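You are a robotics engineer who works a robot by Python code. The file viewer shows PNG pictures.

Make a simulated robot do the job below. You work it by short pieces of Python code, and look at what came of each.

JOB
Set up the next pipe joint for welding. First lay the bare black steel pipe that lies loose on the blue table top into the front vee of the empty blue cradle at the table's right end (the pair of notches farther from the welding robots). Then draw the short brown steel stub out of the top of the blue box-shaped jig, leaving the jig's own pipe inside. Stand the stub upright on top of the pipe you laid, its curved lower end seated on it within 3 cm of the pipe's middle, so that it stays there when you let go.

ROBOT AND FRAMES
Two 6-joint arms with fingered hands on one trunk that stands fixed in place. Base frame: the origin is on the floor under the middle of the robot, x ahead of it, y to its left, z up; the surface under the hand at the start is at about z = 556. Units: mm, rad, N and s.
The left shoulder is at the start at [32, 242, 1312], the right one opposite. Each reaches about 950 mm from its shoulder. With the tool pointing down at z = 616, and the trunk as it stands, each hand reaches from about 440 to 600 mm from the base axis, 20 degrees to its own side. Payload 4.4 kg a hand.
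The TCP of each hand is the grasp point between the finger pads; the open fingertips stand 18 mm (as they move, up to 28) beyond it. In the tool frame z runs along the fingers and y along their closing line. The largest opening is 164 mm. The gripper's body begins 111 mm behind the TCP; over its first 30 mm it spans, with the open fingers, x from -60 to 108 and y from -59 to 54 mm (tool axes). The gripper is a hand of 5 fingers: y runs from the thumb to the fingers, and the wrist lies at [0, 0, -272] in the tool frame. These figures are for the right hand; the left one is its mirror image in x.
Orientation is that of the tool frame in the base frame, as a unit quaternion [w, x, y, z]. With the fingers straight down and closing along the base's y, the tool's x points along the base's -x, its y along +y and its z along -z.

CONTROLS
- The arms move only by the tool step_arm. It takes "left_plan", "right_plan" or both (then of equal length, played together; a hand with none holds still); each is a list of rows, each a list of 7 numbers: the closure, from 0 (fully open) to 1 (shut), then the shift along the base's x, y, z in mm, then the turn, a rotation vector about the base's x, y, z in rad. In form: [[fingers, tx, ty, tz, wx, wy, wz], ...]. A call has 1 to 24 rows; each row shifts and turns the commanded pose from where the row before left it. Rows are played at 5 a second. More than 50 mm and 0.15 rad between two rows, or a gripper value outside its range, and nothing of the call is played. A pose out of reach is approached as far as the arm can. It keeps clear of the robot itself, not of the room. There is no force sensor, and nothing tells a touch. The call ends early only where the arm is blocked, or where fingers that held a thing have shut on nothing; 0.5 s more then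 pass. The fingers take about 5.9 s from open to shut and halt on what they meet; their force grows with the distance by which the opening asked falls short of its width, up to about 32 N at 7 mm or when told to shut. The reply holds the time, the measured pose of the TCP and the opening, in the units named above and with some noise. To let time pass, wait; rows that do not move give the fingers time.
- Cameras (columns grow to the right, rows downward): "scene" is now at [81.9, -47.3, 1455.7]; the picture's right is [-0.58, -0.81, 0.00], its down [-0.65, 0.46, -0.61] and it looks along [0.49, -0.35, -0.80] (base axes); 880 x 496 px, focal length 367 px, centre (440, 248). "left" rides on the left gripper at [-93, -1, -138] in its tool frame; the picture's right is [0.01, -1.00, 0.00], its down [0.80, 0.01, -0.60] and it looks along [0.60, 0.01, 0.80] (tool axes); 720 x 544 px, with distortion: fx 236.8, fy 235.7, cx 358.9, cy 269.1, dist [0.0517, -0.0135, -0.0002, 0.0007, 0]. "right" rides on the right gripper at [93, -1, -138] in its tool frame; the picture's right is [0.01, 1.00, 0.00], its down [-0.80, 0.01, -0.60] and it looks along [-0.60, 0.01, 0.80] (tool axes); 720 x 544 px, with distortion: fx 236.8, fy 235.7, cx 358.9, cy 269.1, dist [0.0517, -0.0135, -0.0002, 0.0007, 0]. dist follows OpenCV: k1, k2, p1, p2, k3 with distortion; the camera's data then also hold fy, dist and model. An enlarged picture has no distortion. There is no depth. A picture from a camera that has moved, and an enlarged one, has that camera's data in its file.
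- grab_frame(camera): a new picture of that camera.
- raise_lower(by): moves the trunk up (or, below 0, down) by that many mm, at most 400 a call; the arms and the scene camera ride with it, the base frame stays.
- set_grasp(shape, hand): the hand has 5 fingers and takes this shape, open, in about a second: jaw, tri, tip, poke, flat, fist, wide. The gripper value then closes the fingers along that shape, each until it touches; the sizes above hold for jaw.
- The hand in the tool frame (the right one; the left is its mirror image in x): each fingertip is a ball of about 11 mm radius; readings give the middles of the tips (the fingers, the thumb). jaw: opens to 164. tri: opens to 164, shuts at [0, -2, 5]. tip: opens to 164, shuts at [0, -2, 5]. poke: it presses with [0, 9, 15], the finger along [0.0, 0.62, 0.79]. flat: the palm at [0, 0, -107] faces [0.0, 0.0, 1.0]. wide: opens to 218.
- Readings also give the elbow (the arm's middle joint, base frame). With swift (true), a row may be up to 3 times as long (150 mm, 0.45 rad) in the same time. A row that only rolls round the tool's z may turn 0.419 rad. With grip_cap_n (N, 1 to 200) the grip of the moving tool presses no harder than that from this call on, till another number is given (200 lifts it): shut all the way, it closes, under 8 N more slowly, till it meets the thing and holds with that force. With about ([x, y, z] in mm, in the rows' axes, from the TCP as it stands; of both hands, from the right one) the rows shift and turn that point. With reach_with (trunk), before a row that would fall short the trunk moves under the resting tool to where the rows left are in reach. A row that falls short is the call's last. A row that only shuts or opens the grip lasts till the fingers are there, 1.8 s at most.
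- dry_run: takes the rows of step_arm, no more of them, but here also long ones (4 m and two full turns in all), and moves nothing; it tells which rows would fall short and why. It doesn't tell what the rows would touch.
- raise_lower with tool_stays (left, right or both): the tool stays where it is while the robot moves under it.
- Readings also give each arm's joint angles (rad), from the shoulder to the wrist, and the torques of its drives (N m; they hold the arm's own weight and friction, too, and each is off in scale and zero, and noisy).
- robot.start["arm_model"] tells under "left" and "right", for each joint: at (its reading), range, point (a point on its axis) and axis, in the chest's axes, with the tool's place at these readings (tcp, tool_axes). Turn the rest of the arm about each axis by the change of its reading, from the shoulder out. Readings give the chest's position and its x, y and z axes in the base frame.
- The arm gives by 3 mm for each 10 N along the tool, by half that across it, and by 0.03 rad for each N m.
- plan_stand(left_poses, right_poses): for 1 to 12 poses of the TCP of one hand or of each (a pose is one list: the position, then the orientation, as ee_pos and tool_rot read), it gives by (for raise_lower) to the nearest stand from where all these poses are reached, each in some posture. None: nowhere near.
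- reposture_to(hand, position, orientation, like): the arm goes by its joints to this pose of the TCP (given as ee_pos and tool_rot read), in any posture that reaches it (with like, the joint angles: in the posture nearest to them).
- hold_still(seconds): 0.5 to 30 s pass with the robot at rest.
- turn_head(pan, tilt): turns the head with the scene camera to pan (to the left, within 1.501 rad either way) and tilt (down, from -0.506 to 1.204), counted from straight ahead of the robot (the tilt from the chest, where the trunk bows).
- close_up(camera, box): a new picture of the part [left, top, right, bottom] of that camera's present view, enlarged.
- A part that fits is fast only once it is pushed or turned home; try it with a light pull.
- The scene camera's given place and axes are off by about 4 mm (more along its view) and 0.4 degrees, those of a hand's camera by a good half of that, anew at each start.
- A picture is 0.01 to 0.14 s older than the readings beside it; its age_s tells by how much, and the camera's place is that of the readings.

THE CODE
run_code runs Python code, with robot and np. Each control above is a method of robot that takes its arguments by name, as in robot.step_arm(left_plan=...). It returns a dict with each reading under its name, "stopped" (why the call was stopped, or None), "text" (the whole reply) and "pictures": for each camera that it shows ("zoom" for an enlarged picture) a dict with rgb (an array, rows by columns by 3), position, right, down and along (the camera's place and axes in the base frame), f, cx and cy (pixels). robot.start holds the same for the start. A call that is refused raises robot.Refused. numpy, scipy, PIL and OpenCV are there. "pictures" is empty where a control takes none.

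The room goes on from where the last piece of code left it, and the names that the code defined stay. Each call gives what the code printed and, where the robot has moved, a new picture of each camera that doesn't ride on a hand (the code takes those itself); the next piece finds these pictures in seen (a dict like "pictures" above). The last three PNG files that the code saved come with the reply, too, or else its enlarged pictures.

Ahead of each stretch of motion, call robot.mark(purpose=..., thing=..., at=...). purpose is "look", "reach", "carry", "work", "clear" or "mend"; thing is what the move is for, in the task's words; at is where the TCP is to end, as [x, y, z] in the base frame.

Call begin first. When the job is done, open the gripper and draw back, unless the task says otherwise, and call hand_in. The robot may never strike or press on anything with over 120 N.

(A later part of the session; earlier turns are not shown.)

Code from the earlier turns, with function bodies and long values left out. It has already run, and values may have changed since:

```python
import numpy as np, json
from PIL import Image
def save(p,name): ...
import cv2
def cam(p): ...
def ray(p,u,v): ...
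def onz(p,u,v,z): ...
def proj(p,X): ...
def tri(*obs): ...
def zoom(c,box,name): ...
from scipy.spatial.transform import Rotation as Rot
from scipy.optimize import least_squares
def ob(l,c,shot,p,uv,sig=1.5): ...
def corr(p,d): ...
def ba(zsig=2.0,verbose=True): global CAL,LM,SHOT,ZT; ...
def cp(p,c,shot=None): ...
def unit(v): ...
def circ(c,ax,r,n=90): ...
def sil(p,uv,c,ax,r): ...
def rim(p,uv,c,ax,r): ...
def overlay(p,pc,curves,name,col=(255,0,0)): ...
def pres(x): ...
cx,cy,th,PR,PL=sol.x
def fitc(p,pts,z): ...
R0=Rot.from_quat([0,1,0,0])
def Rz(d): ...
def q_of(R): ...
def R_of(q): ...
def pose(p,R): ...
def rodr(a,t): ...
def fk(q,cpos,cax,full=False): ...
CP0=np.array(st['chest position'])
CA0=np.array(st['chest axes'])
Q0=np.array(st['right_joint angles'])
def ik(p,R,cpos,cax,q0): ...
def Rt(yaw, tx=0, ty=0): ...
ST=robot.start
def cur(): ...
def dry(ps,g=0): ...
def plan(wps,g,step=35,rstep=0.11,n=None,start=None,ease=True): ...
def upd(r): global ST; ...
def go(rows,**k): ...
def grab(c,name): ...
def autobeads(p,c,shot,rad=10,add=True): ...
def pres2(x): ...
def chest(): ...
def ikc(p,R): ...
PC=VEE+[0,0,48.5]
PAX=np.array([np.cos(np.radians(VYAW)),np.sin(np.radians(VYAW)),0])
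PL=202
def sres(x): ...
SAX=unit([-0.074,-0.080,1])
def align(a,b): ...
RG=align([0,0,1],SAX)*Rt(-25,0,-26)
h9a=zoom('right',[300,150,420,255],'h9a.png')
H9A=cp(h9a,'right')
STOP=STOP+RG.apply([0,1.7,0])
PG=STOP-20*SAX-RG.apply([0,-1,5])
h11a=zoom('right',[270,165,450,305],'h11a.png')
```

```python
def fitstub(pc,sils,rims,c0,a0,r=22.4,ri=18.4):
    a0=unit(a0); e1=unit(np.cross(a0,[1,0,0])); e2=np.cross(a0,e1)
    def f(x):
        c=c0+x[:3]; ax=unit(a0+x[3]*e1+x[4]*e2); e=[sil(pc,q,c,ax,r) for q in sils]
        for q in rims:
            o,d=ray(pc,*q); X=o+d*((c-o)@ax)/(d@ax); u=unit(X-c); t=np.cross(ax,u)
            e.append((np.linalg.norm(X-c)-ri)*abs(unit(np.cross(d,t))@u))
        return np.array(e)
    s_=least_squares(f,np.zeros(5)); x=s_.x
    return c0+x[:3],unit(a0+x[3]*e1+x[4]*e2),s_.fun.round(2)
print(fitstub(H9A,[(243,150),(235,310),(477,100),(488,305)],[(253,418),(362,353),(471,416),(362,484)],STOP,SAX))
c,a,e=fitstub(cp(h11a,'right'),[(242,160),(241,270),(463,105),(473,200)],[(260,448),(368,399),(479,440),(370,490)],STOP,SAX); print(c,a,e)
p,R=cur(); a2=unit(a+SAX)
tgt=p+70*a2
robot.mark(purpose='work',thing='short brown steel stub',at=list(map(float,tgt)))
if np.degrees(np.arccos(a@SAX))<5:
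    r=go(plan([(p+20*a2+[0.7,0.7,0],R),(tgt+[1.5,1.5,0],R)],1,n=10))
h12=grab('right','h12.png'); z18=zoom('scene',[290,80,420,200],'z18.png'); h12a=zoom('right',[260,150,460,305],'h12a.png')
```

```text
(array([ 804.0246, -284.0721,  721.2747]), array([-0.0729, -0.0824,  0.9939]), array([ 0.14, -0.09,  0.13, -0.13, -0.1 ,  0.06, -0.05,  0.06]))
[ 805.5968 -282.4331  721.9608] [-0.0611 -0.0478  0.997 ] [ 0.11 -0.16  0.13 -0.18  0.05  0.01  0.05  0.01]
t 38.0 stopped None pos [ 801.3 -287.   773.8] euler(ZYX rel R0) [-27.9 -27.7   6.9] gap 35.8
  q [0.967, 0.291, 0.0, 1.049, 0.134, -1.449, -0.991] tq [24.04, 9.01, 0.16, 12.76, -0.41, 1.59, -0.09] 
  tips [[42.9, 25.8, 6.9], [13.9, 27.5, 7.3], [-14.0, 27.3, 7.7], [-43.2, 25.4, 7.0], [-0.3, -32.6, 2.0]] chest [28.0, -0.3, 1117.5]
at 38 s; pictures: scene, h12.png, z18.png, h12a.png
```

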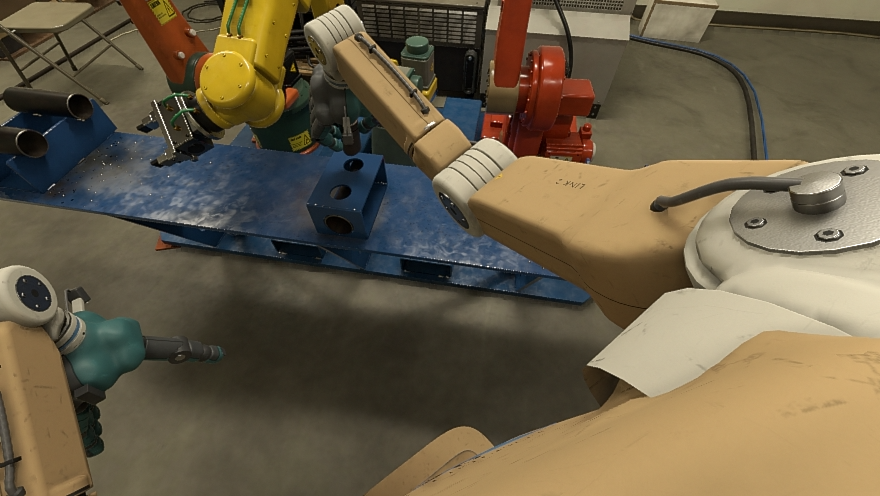

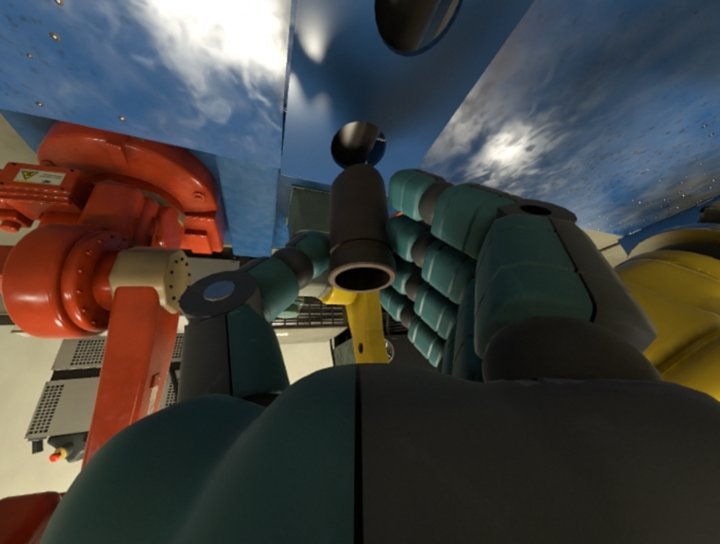

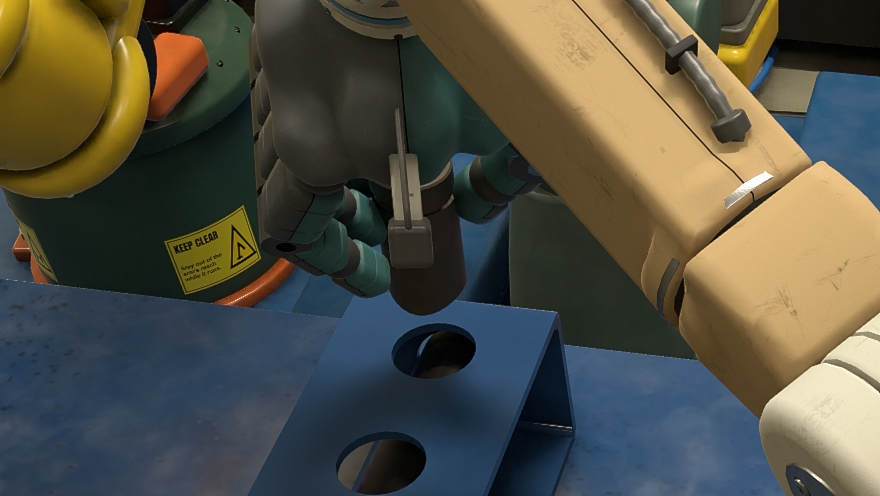

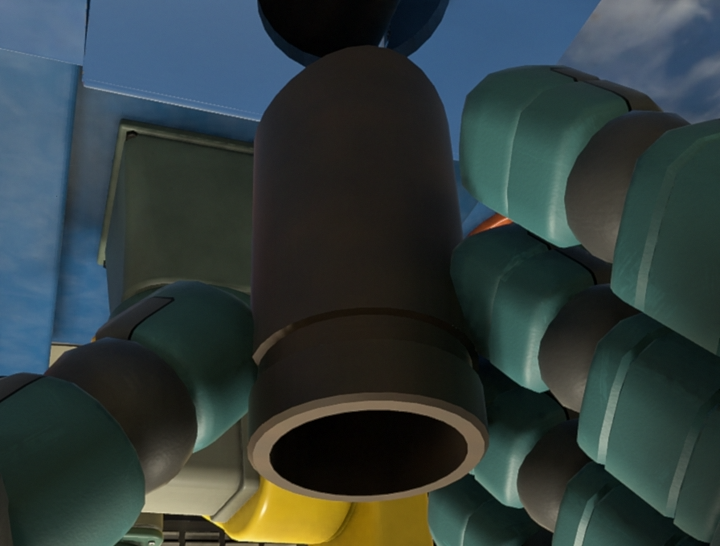

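```python
h12b=zoom('right',[305,152,415,235],'h12b.png'); z19=zoom('scene',[325,118,380,162],'z19.png')
for n,p_ in (('h12b',h12b),('z19',z19),('h12a',h12a)):
    im=(255*(np.array(p_['rgb'])/255.)**0.55).astype(np.uint8); Image.fromarray(im).save(n+'g.png')
ST12=ST
```

```text
at 38 s; pictures: h12bg.png, z19g.png, h12ag.png
```

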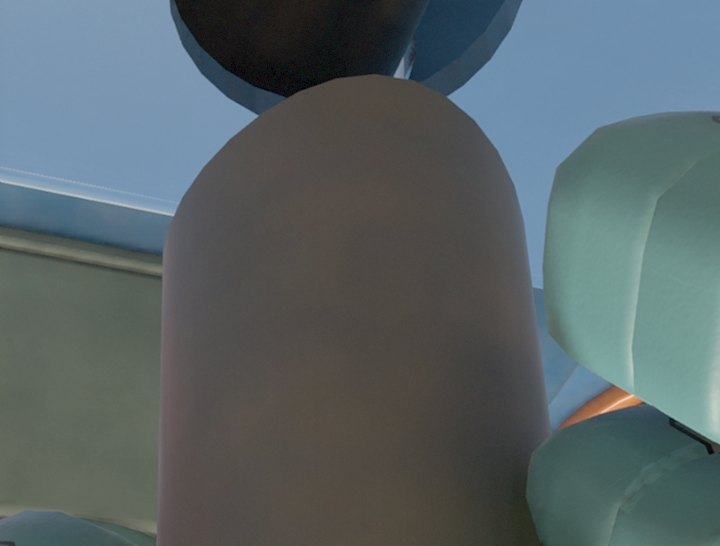

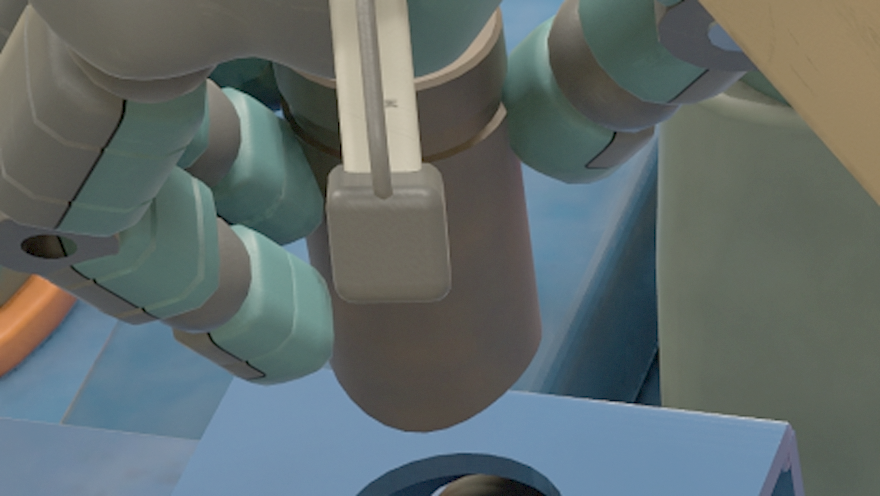

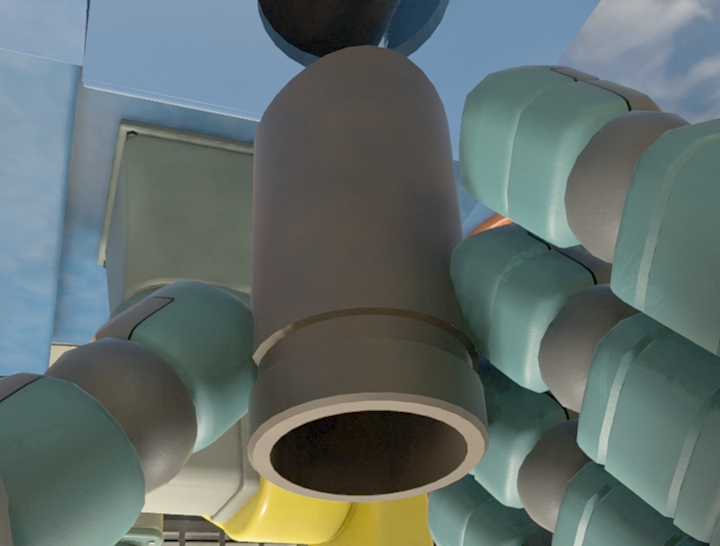

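```python
H12A=cp(h12a,'right');H12B=cp(h12b,'right');Z19=cp(z19,'scene')
def xfer(a,b,q):
    o,d=ray(a,*q); return tuple(proj(b,o+200*d)[0])
p,R=cur()
sb=[(162,280),(158,520),(528,260),(548,420)]
c,a,e=fitstub(H12A,[xfer(H12B,H12A,q) for q in sb],[(271,453),(368,410),(468,447),(370,495)],STOP+[-4,-4,71],SAX,r=22.4,ri=18.4); print(c,a,e)
def outline(pc,qs,c,a,r=22.4):
    A=align([0,0,1],a); out=[]
    for q in qs:
        o,d=ray(pc,*q); o=A.inv().apply(o-c); d=A.inv().apply(d)
        aa=d[:2]@d[:2];b=o[:2]@d[:2];cc=o[:2]@o[:2]-r*r; D=b*b-aa*cc
        if D<0: continue
        X=o+d*(-b-np.sqrt(D))/aa; out.append((np.degrees(np.arctan2(X[1],X[0]))%360,-X[2]))
    return np.array(out)
def fitsad(O,r=22.4):
    f=lambda x: x[0]+x[2]-np.sqrt(x[2]**2-(r*np.cos(np.radians(O[:,0]-x[1])))**2)-O[:,1]
    s_=least_squares(f,[70,150,35],bounds=([0,0,23],[200,360,200])); return s_.x,s_.fun.round(1)
qb=[(167,234),(182,198),(207,167),(233,138),(262,114),(298,92),(335,78),(375,74),(412,80),(447,96),(476,122),(498,152),(513,184),(522,215)]
O=outline(H12B,qb,c,a); print(O.round(1)); print(fitsad(O))
# scene check
print([round(sil(Z19,q,c,a,22.4),1) for q in [(522,170),(541,325),(309,255),(330,365)]])
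sh=np.mean([sil(Z19,q,c,a,22.4)*k for q,k in [((522,170),1),((541,325),1),((309,255),-1),((330,365),-1)]])
O2=outline(Z19,[(335,378),(350,398),(370,417),(395,429),(420,432),(450,427),(480,413),(505,394),(525,371),(537,350)],c+sh*np.array(Z19['right']),a); print(O2.round(1),fitsad(O2))
print('in tool',R.inv().apply(c-p),R.inv().apply(a))
```

```text
[ 802.097  -286.2215  792.9256] [-0.069  -0.0322  0.9971] [ 0.02  0.01  0.07 -0.06 -0.05  0.03 -0.02  0.02]
[[226.7  77.4]
 [213.3  78.1]
 [200.   78.4]
 [189.5  80. ]
 [179.4  81.5]
 [168.1  83.2]
 [157.2  84.7]
 [145.4  85.6]
 [134.   85.9]
 [122.1  85.7]
 [110.6  84.6]
 [ 99.5  83.3]
 [ 88.9  82. ]]
(array([ 77.6112, 133.1248,  33.6544]), array([ 0.3, -0.2,  0.4, -0. , -0.1, -0.2, -0.2,  0.1,  0.2,  0.1,  0.1, -0.1, -0.3]))
[np.float64(2.1), np.float64(1.8), np.float64(-2.0), np.float64(-2.1)]
[[ 84.1  82.2]
 [ 99.7  83.1]
 [113.9  85. ]
 [128.9  85.8]
 [142.7  85.5]
 [158.9  84.3]
 [175.8  82.4]
 [192.   80.4]
 [208.7  78.6]
 [224.2  77.7]] (array([ 78.3177, 132.7428,  36.88  ]), array([-0.8,  0.3,  0.1,  0.1,  0.1, -0. , -0.2, -0.2,  0.1,  0.6]))
in tool [ -9.1912   3.0685 -16.5268] [-0.4229  0.0483 -0.9049]
at 38 s; pictures: none, as the robot has not moved
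```

```python
p,R=cur()
RS=align([0,0,1],a)*Rz(43.0)   # stub frame: x along saddle axis, z up, origin top centre
S_R=R.inv()*RS; S_p=R.inv().apply(c-p); SL=77.6
def place(yaw,dz=0,pc=None):
    pc=PC if pc is None else pc
    Rh=Rz(yaw)*S_R.inv(); top=pc+[0,0,PR+SL+dz]
    return top-Rh.apply(S_p),Rh
for yaw in (45,-135):
    for dz in (0,30,70):
        P_,R_=place(yaw,dz); print(yaw,dz,P_.round(1),(R_*R0.inv()).as_euler('ZYX',degrees=True).round(1),ikc(P_,R_))
cc,ca=chest()
for up in (60,100,140,190):
    ca2=Rot.from_rotvec([0,0.063*(1-up/190)+0.014,0]).as_matrix().T
    print(up,[(lambda t:(t[0].round(2),round(t[1],1)))(ik(*place(45,dz),cc+[-15*up/190,0,up-5],ca2,Q0)) for dz in (0,40,70)])
P_,R_=place(-135,30)
print(dry([([610,-520,800],Rz(-89)*R),(P_,R_),place(-135,0)],1))
P_,R_=place(45,30)
print(dry([([610,-520,800],R),(P_,R_),place(45,0)],1))
```

```text
45 0 [ 289.4 -685.3  762.3] [-24.2 -25.    3.1] (array([-1.01,  1.93,  0.  ,  1.54,  2.86, -0.27, -2.27]), 86.2)
45 30 [ 289.4 -685.3  792.3] [-24.2 -25.    3.1] (array([-0.92,  1.93,  0.  ,  1.43,  2.73, -0.48, -2.14]), 107.1)
45 70 [ 289.4 -685.3  832.3] [-24.2 -25.    3.1] (array([-0.78,  1.93,  0.  ,  1.28,  2.6 , -0.77, -2.02]), 128.7)
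-135 0 [ 293.6 -682.4  762.3] [155.8 -25.    3.1] (array([ 0.17,  1.31,  0.  ,  1.18,  1.28, -1.99,  1.65]), 0.0)
-135 30 [ 293.6 -682.4  792.3] [155.8 -25.    3.1] (array([ 0.15,  1.37,  0.  ,  1.22,  1.36, -2.01,  1.68]), 1.3)
-135 70 [ 293.6 -682.4  832.3] [155.8 -25.    3.1] (array([ 0.12,  1.48,  0.  ,  1.26,  1.48, -2.01,  1.71]), 5.0)
60 [(array([-1.08,  1.91,  0.  ,  1.68,  2.86, -0.05, -2.29]), 28.0), (array([-1.04,  1.93,  0.  ,  1.6 ,  2.8 , -0.17, -2.21]), 61.5), (array([-0.97,  1.93,  0.  ,  1.51,  2.68, -0.34, -2.09]), 84.3)]
100 [(array([-0.92,  1.69,  0.  ,  1.71,  1.45, -0.22, -1.08]), 0.0), (array([-1.09,  1.92,  0.  ,  1.68,  2.86, -0.05, -2.29]), 25.7), (array([-1.05,  1.93,  0.  ,  1.63,  2.73, -0.14, -2.14]), 51.0)]
140 [(array([-0.69,  1.39,  0.  ,  1.64,  1.3 , -0.46, -1.22]), 0.0), (array([-0.89,  1.67,  0.  ,  1.71,  1.44, -0.25, -1.1 ]), 0.0), (array([-1.1 ,  1.93,  0.  ,  1.7 ,  2.86, -0.03, -2.29]), 14.8)]
190 [(array([-0.55,  1.17,  0.  ,  1.52,  1.2 , -0.58, -1.36]), 0.0), (array([-0.66,  1.33,  0.  ,  1.61,  1.27, -0.51, -1.25]), 0.0), (array([-0.76,  1.49,  0.  ,  1.67,  1.35, -0.42, -1.17]), 0.0)]
right hand would fall short: row 1, 2, 3 (row 1: joint 5 at its end (1 is at the shoulder); short by 10.0 mm and 0.052 rad; another posture of the arm reaches the last pose; with reach_with the robot looks for a place from which the rows are in reach)
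right fingertips at the last pose, as now bent (base frame): [[316.0, -719.0, 739.0], [292.0, -709.0, 751.0], [269.0, -698.0, 763.0], [245.0, -687.0, 775.0], [306.0, -649.0, 759.0]]
right hand would fall short: row 2, 3 (row 2: the arm can't take that pose from this posture; short by 196.0 mm and 0.035 rad; the last pose is in reach with the trunk moved by 100.0 mm; with reach_with the robot looks for a place from which the rows are in reach)
right fingertips at the last pose, as now bent (base frame): [[267.0, -644.0, 739.0], [291.0, -653.0, 751.0], [314.0, -664.0, 763.0], [338.0, -676.0, 775.0], [277.0, -713.0, 759.0]]
at 38 s; pictures: scene
```

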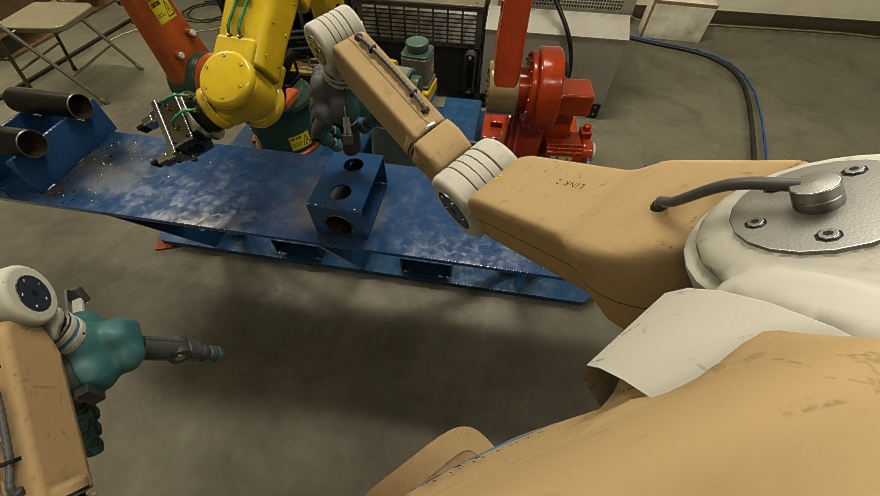

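```python
PP,RP=place(45,0)
MID=np.array([520,-530,805.])
print(ikc(MID,RP), ik(MID,RP,CP0,CA0,Q0))
robot.mark(purpose='carry',thing='short brown steel stub',at=list(map(float,PP)))
r=go(plan([(MID,RP)],1,step=32))
if r and not r['stopped']:
    r=upd(robot.raise_lower(by=190,tool_stays='right')); print(r['chest axes'],r['trunk travel left (down, up)'],r['left_ee_pos'])
h13=grab('right','h13.png'); h13a=zoom('right',[260,150,460,305],'h13a.png')
```

```text
(array([ 0.12,  1.29,  0.  ,  1.91,  1.05, -1.35, -0.78]), 0.0) (array([ 0.0919,  0.7394,  0.    ,  1.5553,  0.599 , -1.2213, -1.1227]), 2.6743037502303344e-12)
t 41.4 stopped None pos [ 518.9 -527.9  805.5] euler(ZYX rel R0) [-24.5 -25.    2.9] gap 36.3
  q [0.12, 1.286, 0.0, 1.918, 1.035, -1.358, -0.771] tq [9.68, 19.38, 0.41, 3.36, -0.84, 1.11, 0.0] 
  tips [[42.3, 26.3, 5.2], [13.8, 25.9, 6.9], [-13.6, 26.7, 6.3], [-43.3, 26.4, 6.3], [-0.1, -33.6, 2.7]] chest [25.0, -3.5, 1117.0]
t 44.6 stopped None pos [ 518.6 -529.   805. ] euler(ZYX rel R0) [-24.5 -25.    2.9] gap 36.3
  q [0.066, 0.752, 0.0, 1.6, 0.597, -1.229, -1.093] tq [10.19, 16.02, 0.2, 10.26, -0.36, 1.4, 0.04] 
  tips [[42.3, 26.3, 5.2], [13.8, 25.9, 6.9], [-13.6, 26.7, 6.3], [-43.3, 26.4, 6.3], [-0.1, -33.6, 2.7]] chest [9.9, -2.9, 1308.3]
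[[0.9999, 0.0, -0.0141], [0.0, 1.0, 0.0022], [0.0141, -0.0022, 0.9999]] [-561.0, 181.0] [525.7, 241.5, 832.8]
at 45 s; pictures: scene, h13.png, h13a.png
```

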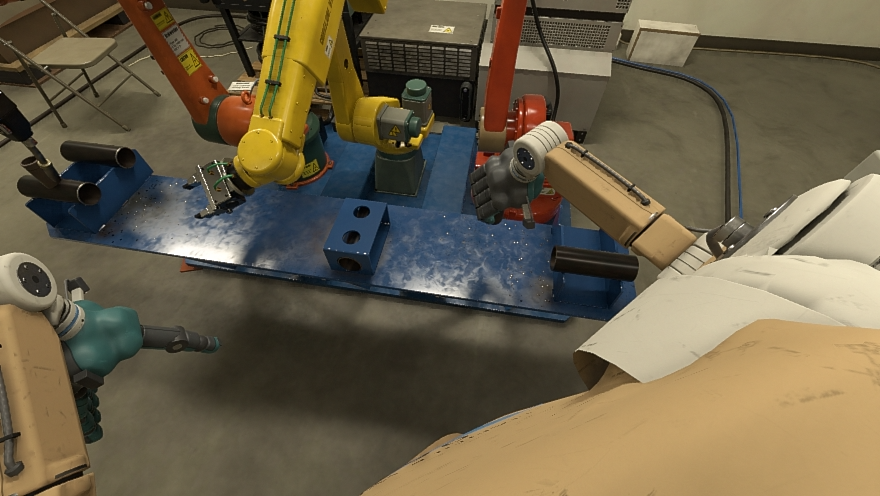

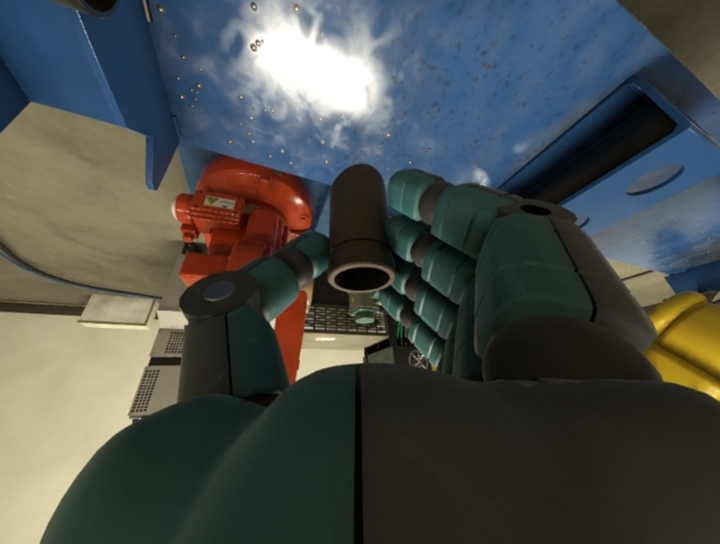

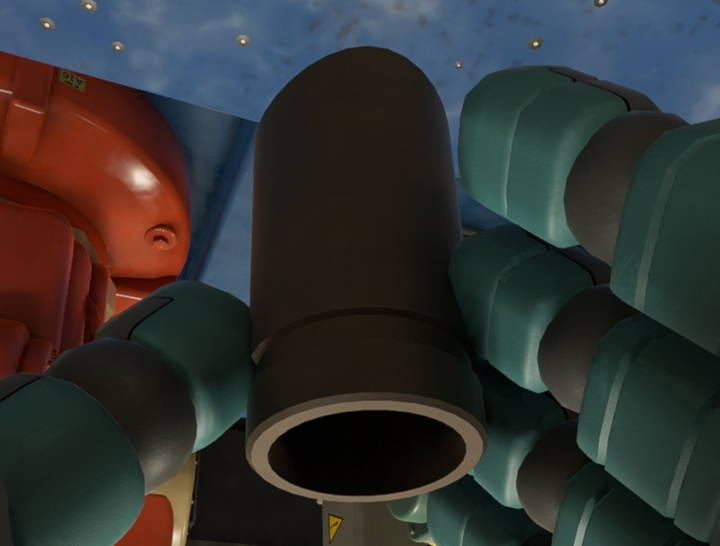

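```python
z20=zoom('scene',[520,220,660,315],'z20.png'); Z20=cp(z20,'scene')
print(autobeads(z20,'scene',None,add=False,rad=7))
overlay(z20,Z20,[circ(PC+k*PAX*PL/2,PAX,PR,200) for k in (-1,1)],'o1.png')
PH,_=place(45,22)
r=go(plan([(PP+[45,30,40],RP),(PH,RP)],1,step=26))
h14=grab('right','h14.png'); h14a=zoom('right',[220,100,500,305],'h14a.png'); z21=zoom('scene',[520,200,680,315],'z21.png')
Image.open('o1.png').save('o1.png')
```

```text
[('b20', -0.4, -1.3), ('b23', -0.1, -1.4), ('b24', -0.1, -1.6), ('b25', -0.6, -1.4), ('b26', -0.3, -1.3), ('b27', -0.1, -1.3), ('b28', -0.4, -1.3), ('b29', -0.1, -1.0), ('b30', -0.0, -1.2), ('b31', -0.0, -1.3), ('b32', -0.1, -1.3), ('b33', -0.2, -1.2), ('b34', -0.0, -1.4), ('b35', -0.2, -1.3), ('b40', -0.1, -1.1), ('b41', 0.2, -1.1), ('b9', -0.1, -1.0)]
t 48.5 stopped None pos [ 289.1 -684.   785.2] euler(ZYX rel R0) [-24.2 -25.1   3. ] gap 36.2
  q [-0.616, 1.253, 0.0, 1.6, 1.192, -0.546, -1.257] tq [1.06, 18.87, -0.06, 1.86, 0.01, 1.36, 0.04] 
  tips [[42.3, 26.3, 5.2], [13.8, 25.9, 6.9], [-13.6, 26.7, 6.3], [-43.3, 26.4, 6.3], [0.2, -34.1, 3.4]] chest [7.2, -3.9, 1308.4]
at 49 s; pictures: scene, h14a.png, z21.png, o1.png
```

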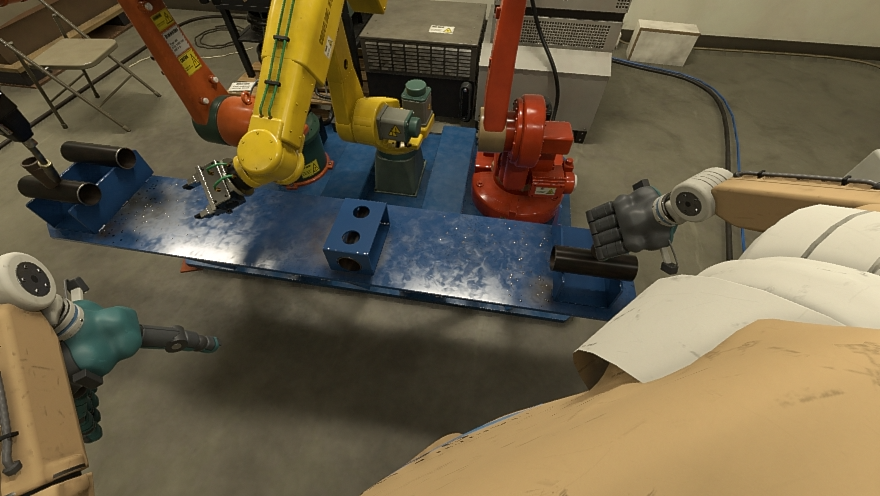

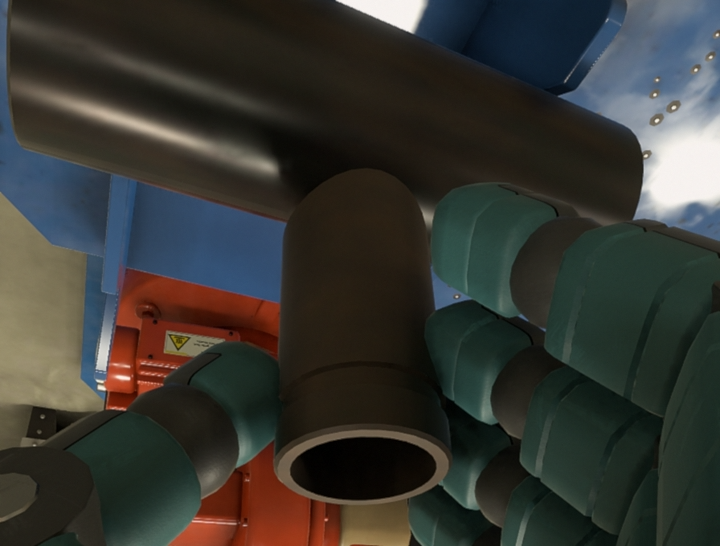

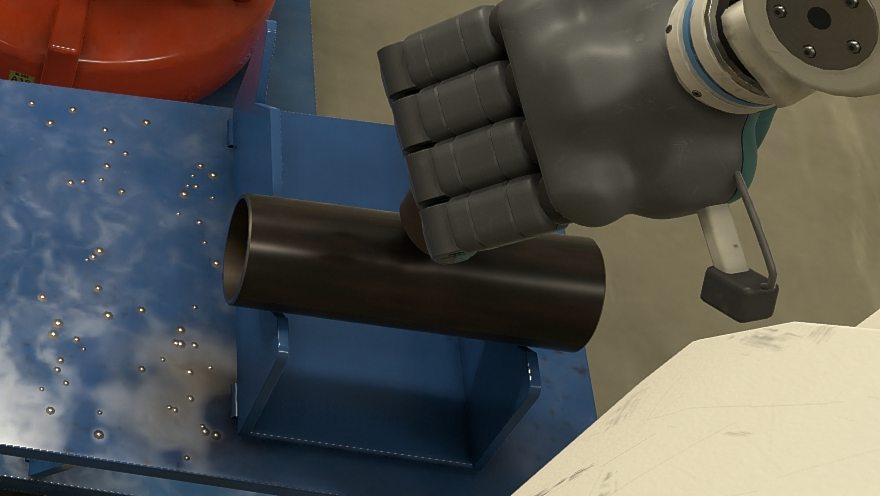

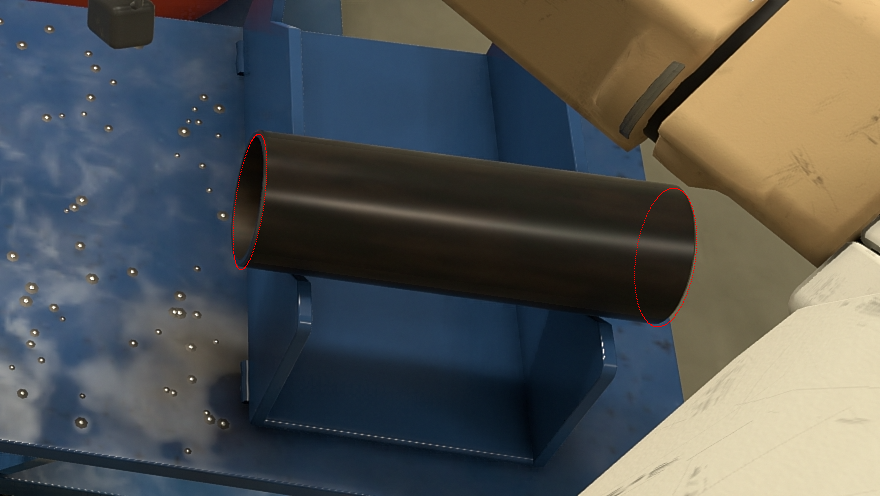

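```python
h14b=zoom('right',[195,55,500,215],'h14b.png'); H14B=cp(h14b,'right')
def stubcurves(p,R):
    Rs=R*S_R; top=p+R.apply(S_p); t=np.linspace(0,2*np.pi,90)
    low=np.c_[22.4*np.cos(t),22.4*np.sin(t),-(SL+34.5-np.sqrt(34.5**2-(22.4*np.sin(t))**2))]
    return [top+Rs.apply(low),top+Rs.apply(np.c_[18.4*np.cos(t),18.4*np.sin(t),0*t])]
def sillines(pc,c,ax,r,L):
    v=np.array(pc['position'])-c; v=v-(v@ax)*ax; D=np.linalg.norm(v); u=v/D; w=np.cross(ax,u); k=r/D
    return [np.linspace(c-ax*L/2,c+ax*L/2,100)+r*(k*u+s_*np.sqrt(1-k*k)*w) for s_ in (-1,1)]
def bright(p): q=dict(p); q['rgb']=(255*(np.array(p['rgb'])/255.)**0.6).astype(np.uint8); return q
save(bright(h14b),'h14b.png')
overlay(bright(h14b),H14B,[circ(PC+k*PAX*PL/2,PAX,PR,150) for k in (-1,1)]+sillines(H14B,PC,PAX,PR,PL)+stubcurves(*cur()),'o1.png')
overlay(bright(z21),cp(z21,'scene'),[circ(PC+k*PAX*PL/2,PAX,PR,150) for k in (-1,1)]+stubcurves(*cur()),'o2.png')
```

```text
at 49 s; pictures: h14b.png, o1.png, o2.png
```

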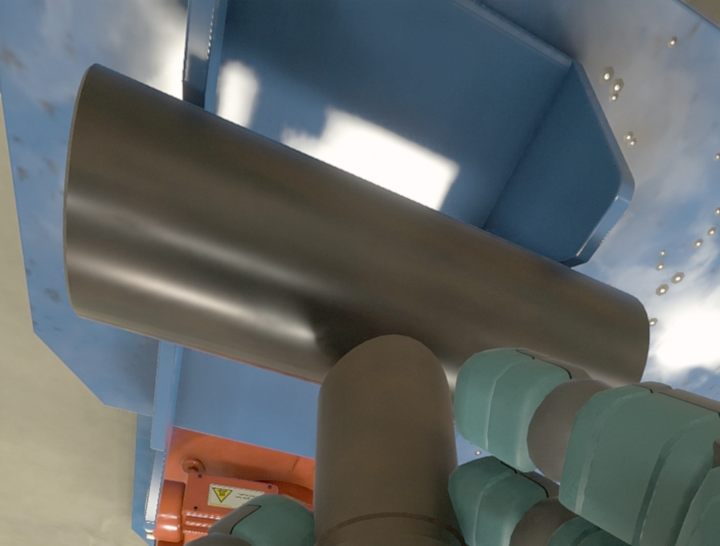

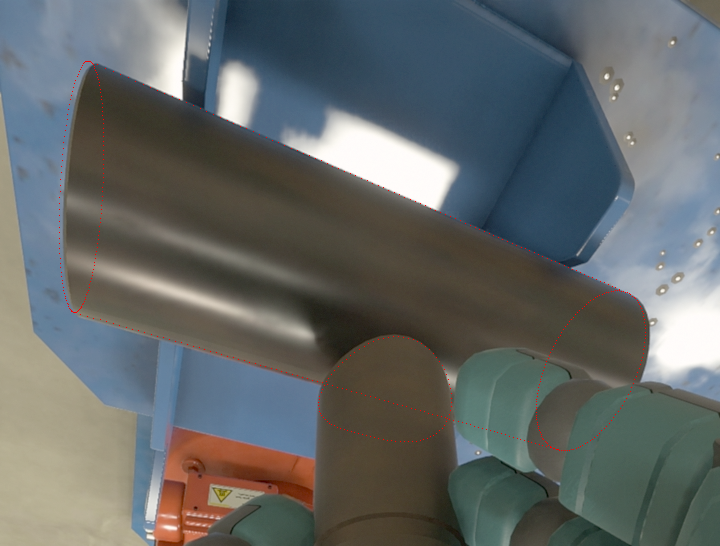

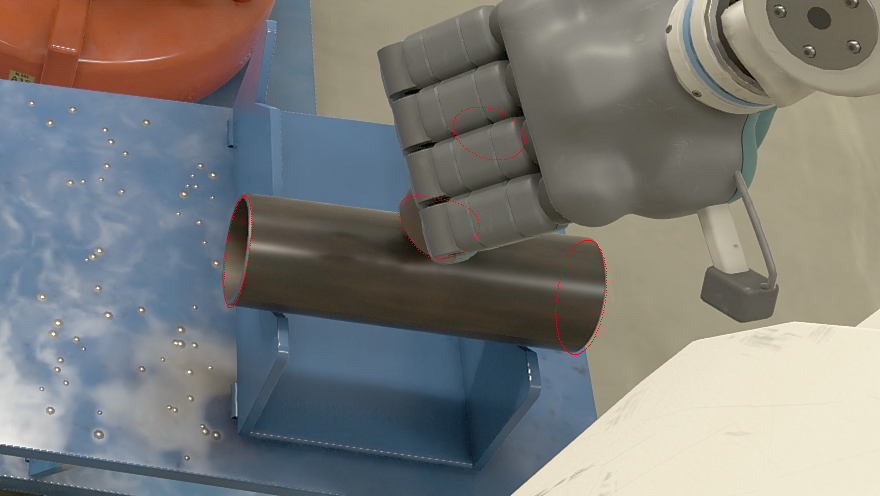

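```python
robot.mark(purpose='carry',thing='short brown steel stub',at=list(map(float,PP)))
r=go(plan([(PP+[0,0,-1.2],RP)],1,n=7))
h15b=zoom('right',[180,60,520,305],'h15b.png'); H15B=cp(h15b,'right')
overlay(bright(h15b),H15B,[circ(PC+k*PAX*PL/2,PAX,PR,150) for k in (-1,1)]+sillines(H15B,PC,PAX,PR,PL)+stubcurves(*cur()),'o1.png')
z22=zoom('scene',[560,230,640,285],'z22.png'); save(bright(z22),'z22.png'); print(PP)
```

```text
t 50.2 stopped None pos [ 291.3 -684.6  765.9] euler(ZYX rel R0) [-23.9 -25.2   2.8] gap 36.6
  q [-0.559, 1.171, 0.0, 1.545, 1.166, -0.579, -1.326] tq [-1.11, 15.16, 0.2, 1.13, 0.29, 0.17, 0.07] 
  tips [[42.3, 26.3, 5.2], [13.8, 25.9, 6.9], [-13.6, 26.7, 6.3], [-43.3, 26.4, 6.3], [0.2, -34.1, 3.4]] chest [7.2, -1.8, 1307.9]
[ 289.4259 -685.3477  762.2569]
at 50 s; pictures: scene, h15b.png, o1.png, z22.png
```

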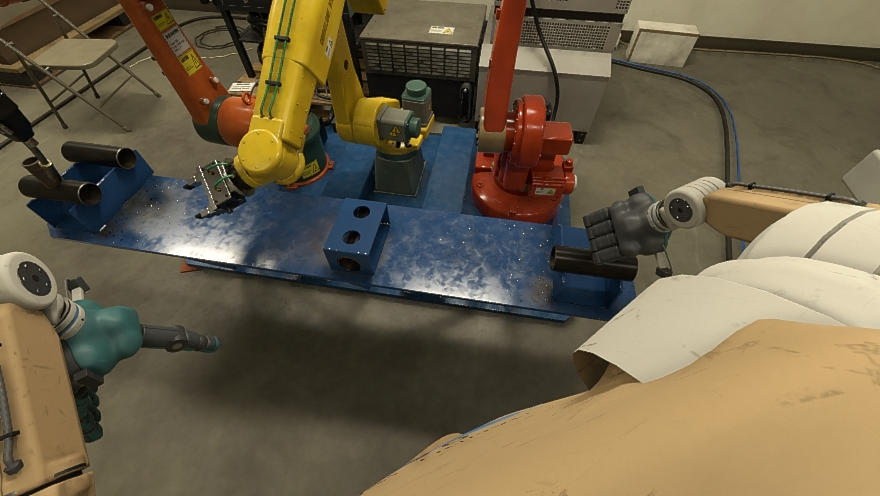

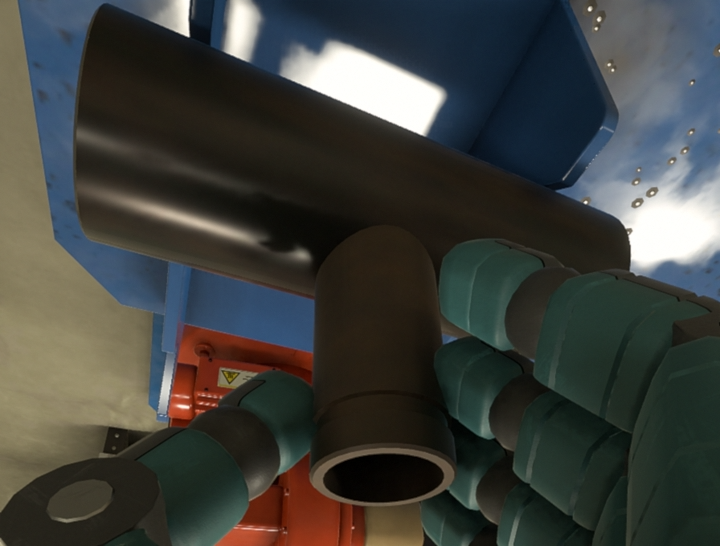

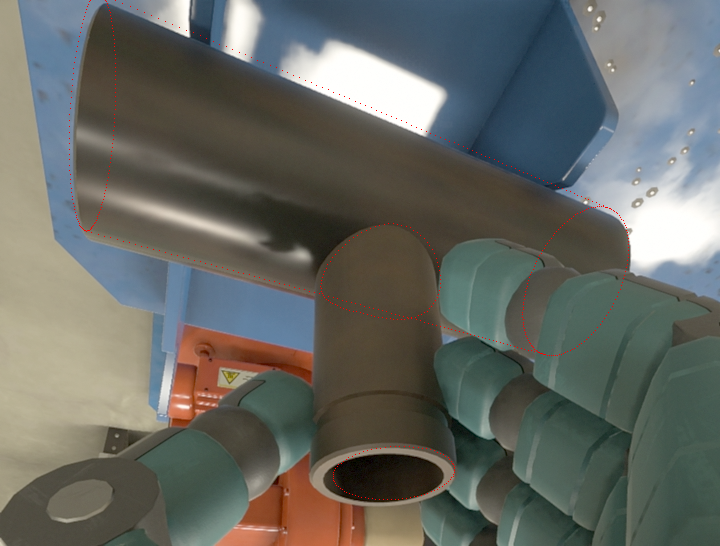

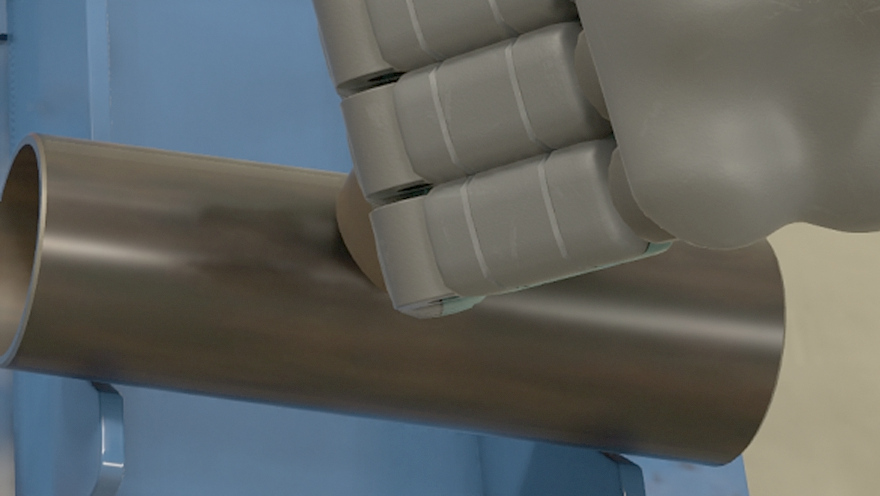

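```python
def fitpipe(pc,sils):
    w=np.cross([0,0,1],PAX)
    f=lambda x:np.array([sil(pc,q,PC+x[0]*w+[0,0,x[1]],PAX,PR) for q in sils])
    s_=least_squares(f,[0,0]); return PC+s_.x[0]*w+[0,0,s_.x[1]],s_.fun.round(1)
c15,e=fitpipe(H15B,[(112,5),(189,37),(283,75),(428,135),(550,187),(605,211),(95,240),(166,261),(313,297)]); print(c15,e)
low=stubcurves(*cur())[0]-c15
print((np.linalg.norm(low-np.outer(low@PAX,PAX),axis=1)-PR)[::8].round(1))
```

```text
[ 291.2311 -683.6238  672.8218] [-0.2 -0.2  0.2  0.4  0.1 -0.2 -0.2  0.6 -0.5]
[-0.1 -0.6 -1.  -1.  -0.8 -0.3  0.3  0.7  0.9  0.8  0.5 -0.1]
at 50 s; pictures: none, as the robot has not moved
```

```python
robot.mark(purpose='clear',thing='short brown steel stub',at=[330,-660,880])
r=go([[0.78,0,0,2,0,0,0],[0.45,0,0,0,0,0,0]])
h16b=zoom('right',[180,60,520,305],'h16b.png'); save(bright(h16b),'h16b.png')
h16=grab('right','h16.png')
```

```text
t 51.9 stopped None pos [ 290.1 -684.6  761.2] euler(ZYX rel R0) [-24.1 -25.2   2.9] gap 88.5
  q [-0.555, 1.164, 0.0, 1.538, 1.171, -0.581, -1.335] tq [0.13, 18.27, 0.13, 2.43, 0.1, 1.09, 0.03] 
  tips [[42.8, 56.5, 6.1], [14.5, 56.7, 5.8], [-13.6, 56.5, 6.2], [-43.1, 56.3, 5.8], [-0.2, -59.0, 3.3]] chest [6.4, -3.6, 1307.3]
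at 52 s; pictures: scene, h16b.png, h16.png
```

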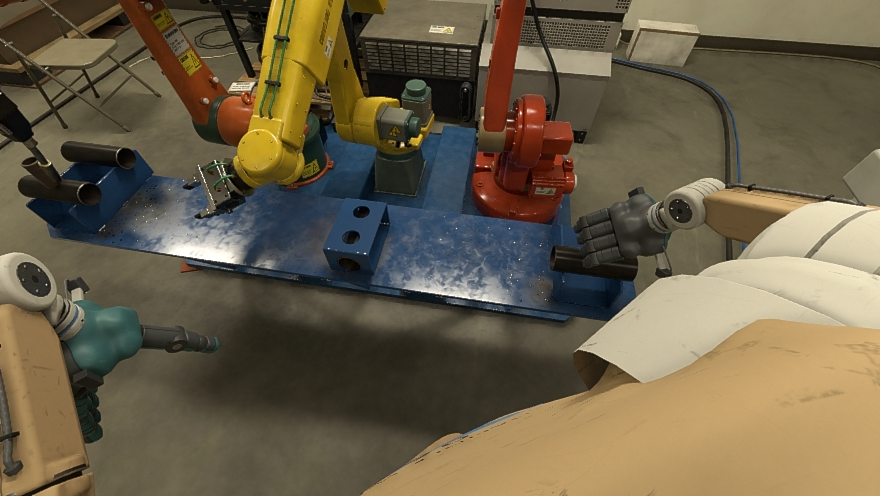

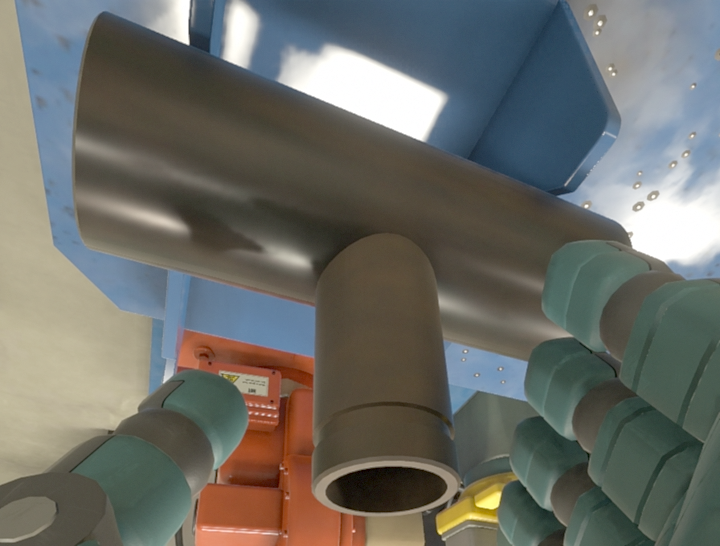

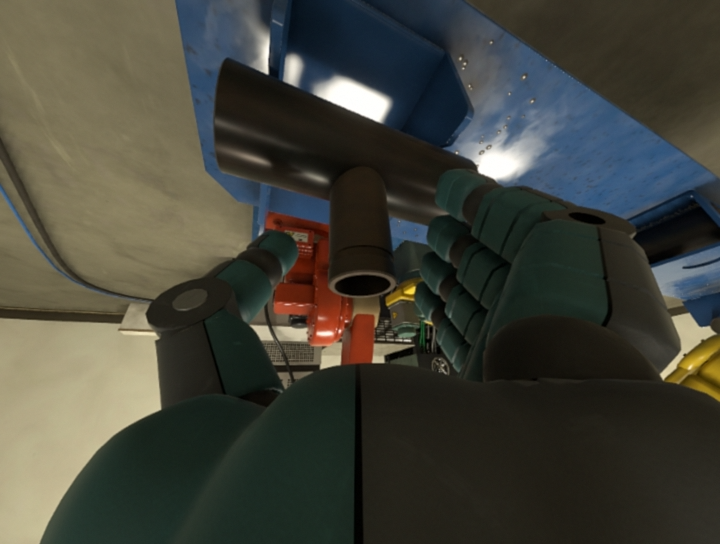

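```python
H16B=cp(h16b,'right')
c,a,e=fitstub(H16B,[(315,300),(314,415),(438,285),(450,400)],[(326,491),(386,466),(446,489),(386,513)],PC+[0,0,112],[0,0.001,1]); print(c,a,np.degrees(np.arccos(a[2])),e)
print(fitpipe(H16B,[(110,13),(189,45),(279,82),(425,142),(548,192),(92,249),(165,269),(313,305)]))
p,R=cur()
robot.mark(purpose='clear',thing='short brown steel stub',at=[365,-700,900])
r=go(plan([(p+[5,-2,65],R),([365,-700,900],R)],[0.45,0.25,0],n=13))
z23=zoom('scene',[530,205,680,315],'z23.png'); save(bright(z23),'z23.png')
z24=zoom('scene',[300,175,420,285],'z24.png')
h17=grab('right','h17.png')
```

```text
[ 293.3553 -685.5813  784.8619] [ 0.0243 -0.0194  0.9995] 1.7803729469662366 [ 0.3  -0.19  0.31 -0.18 -0.21  0.14 -0.24  0.19]
(array([ 290.6754, -683.0689,  672.1528]), array([-0.1, -0. , -0. , -0. ,  0.2, -0. ,  0.4, -0.4]))
t 55.6 stopped None pos [ 365.6 -701.5  900.3] euler(ZYX rel R0) [-24.1 -24.7   3.2] gap 164.0
  q [-0.632, 1.646, 0.0, 1.625, 1.55, -0.522, -1.215] tq [3.36, 18.0, -0.02, -2.56, 0.2, 1.16, 0.02] 
  tips [[43.0, 94.5, 7.5], [13.6, 93.8, 6.2], [-13.9, 94.0, 6.5], [-43.2, 93.5, 7.1], [-0.1, -96.2, 3.3]] chest [8.2, -3.3, 1308.3]
at 56 s; pictures: scene, z23.png, z24.png, h17.png
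```

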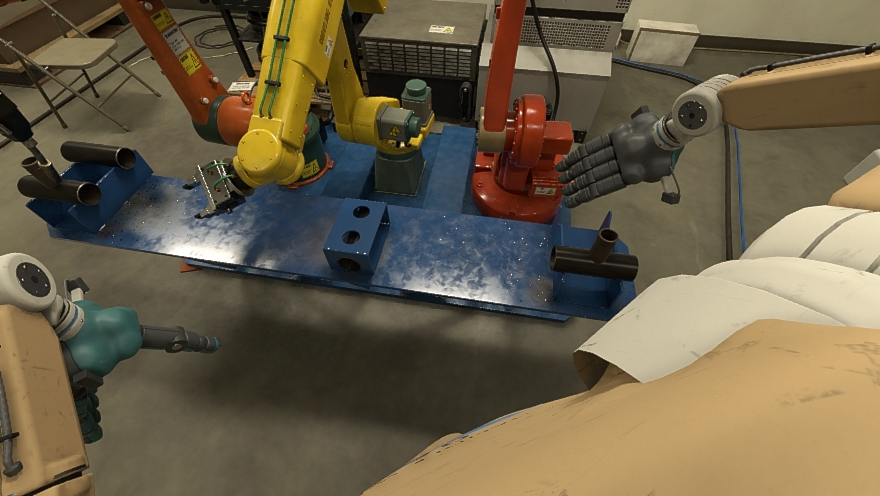

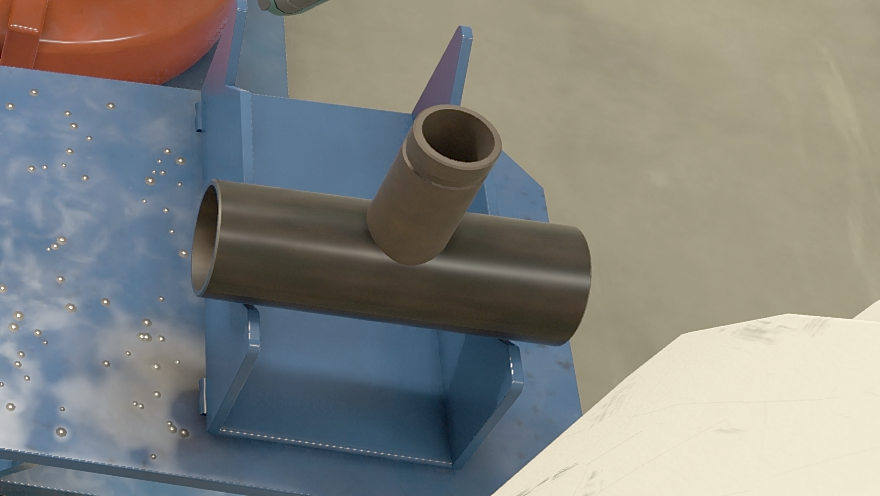

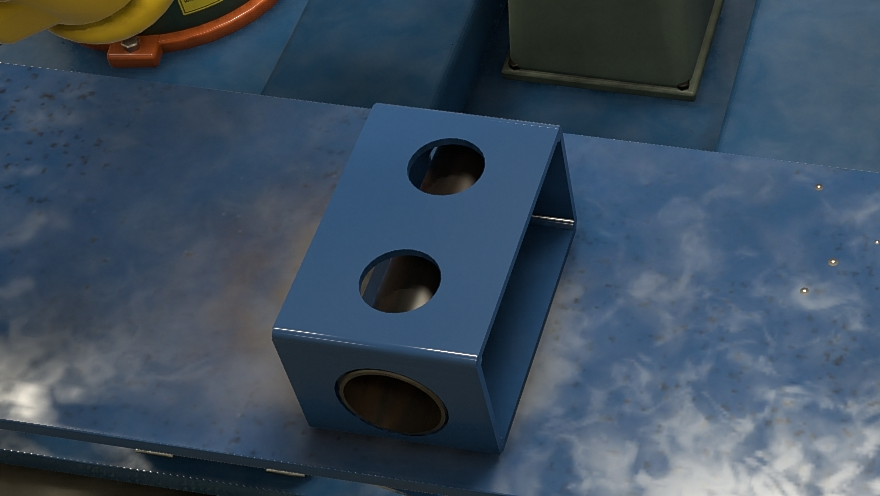

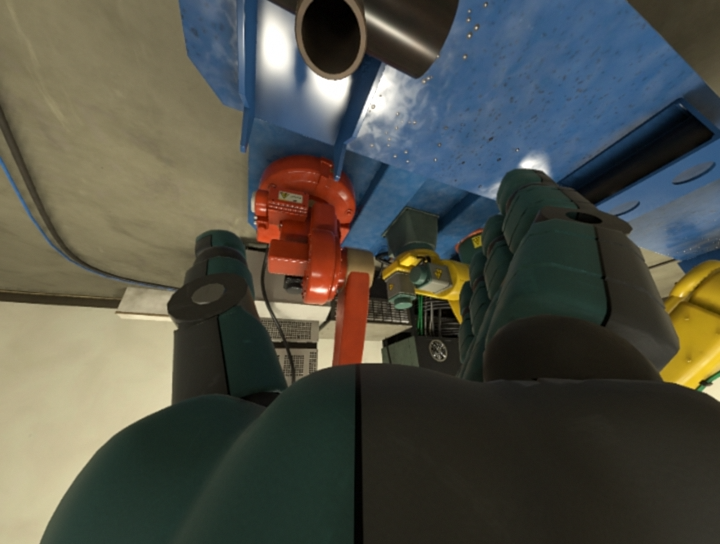

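```python
za=zoom('scene',[545,220,645,290],'za.png')
robot.hold_still(seconds=3)
zb=zoom('scene',[545,220,645,290],'zb.png'); ZB=cp(zb,'scene')
A=cv2.cvtColor(np.array(za['rgb']).astype(np.uint8),cv2.COLOR_RGB2GRAY).astype(np.float32);B=cv2.cvtColor(np.array(zb['rgb']).astype(np.uint8),cv2.COLOR_RGB2GRAY).astype(np.float32)
u,v=proj(ZB,PC+[0,0,112.1])[0].astype(int)
print('shift px',cv2.phaseCorrelate(A[v-60:v+60,u-70:u+70].copy(),B[v-60:v+60,u-70:u+70].copy()))
overlay(bright(zb),ZB,[circ(PC+k*PAX*PL/2,PAX,PR,150) for k in (-1,1)]+stubcurves(PP,RP),'o1.png')
```

```text
shift px ((-0.0548356241405088, -0.13418518978974703), 0.9968208424471042)
at 59 s; pictures: scene, za.png, zb.png, o1.png
```

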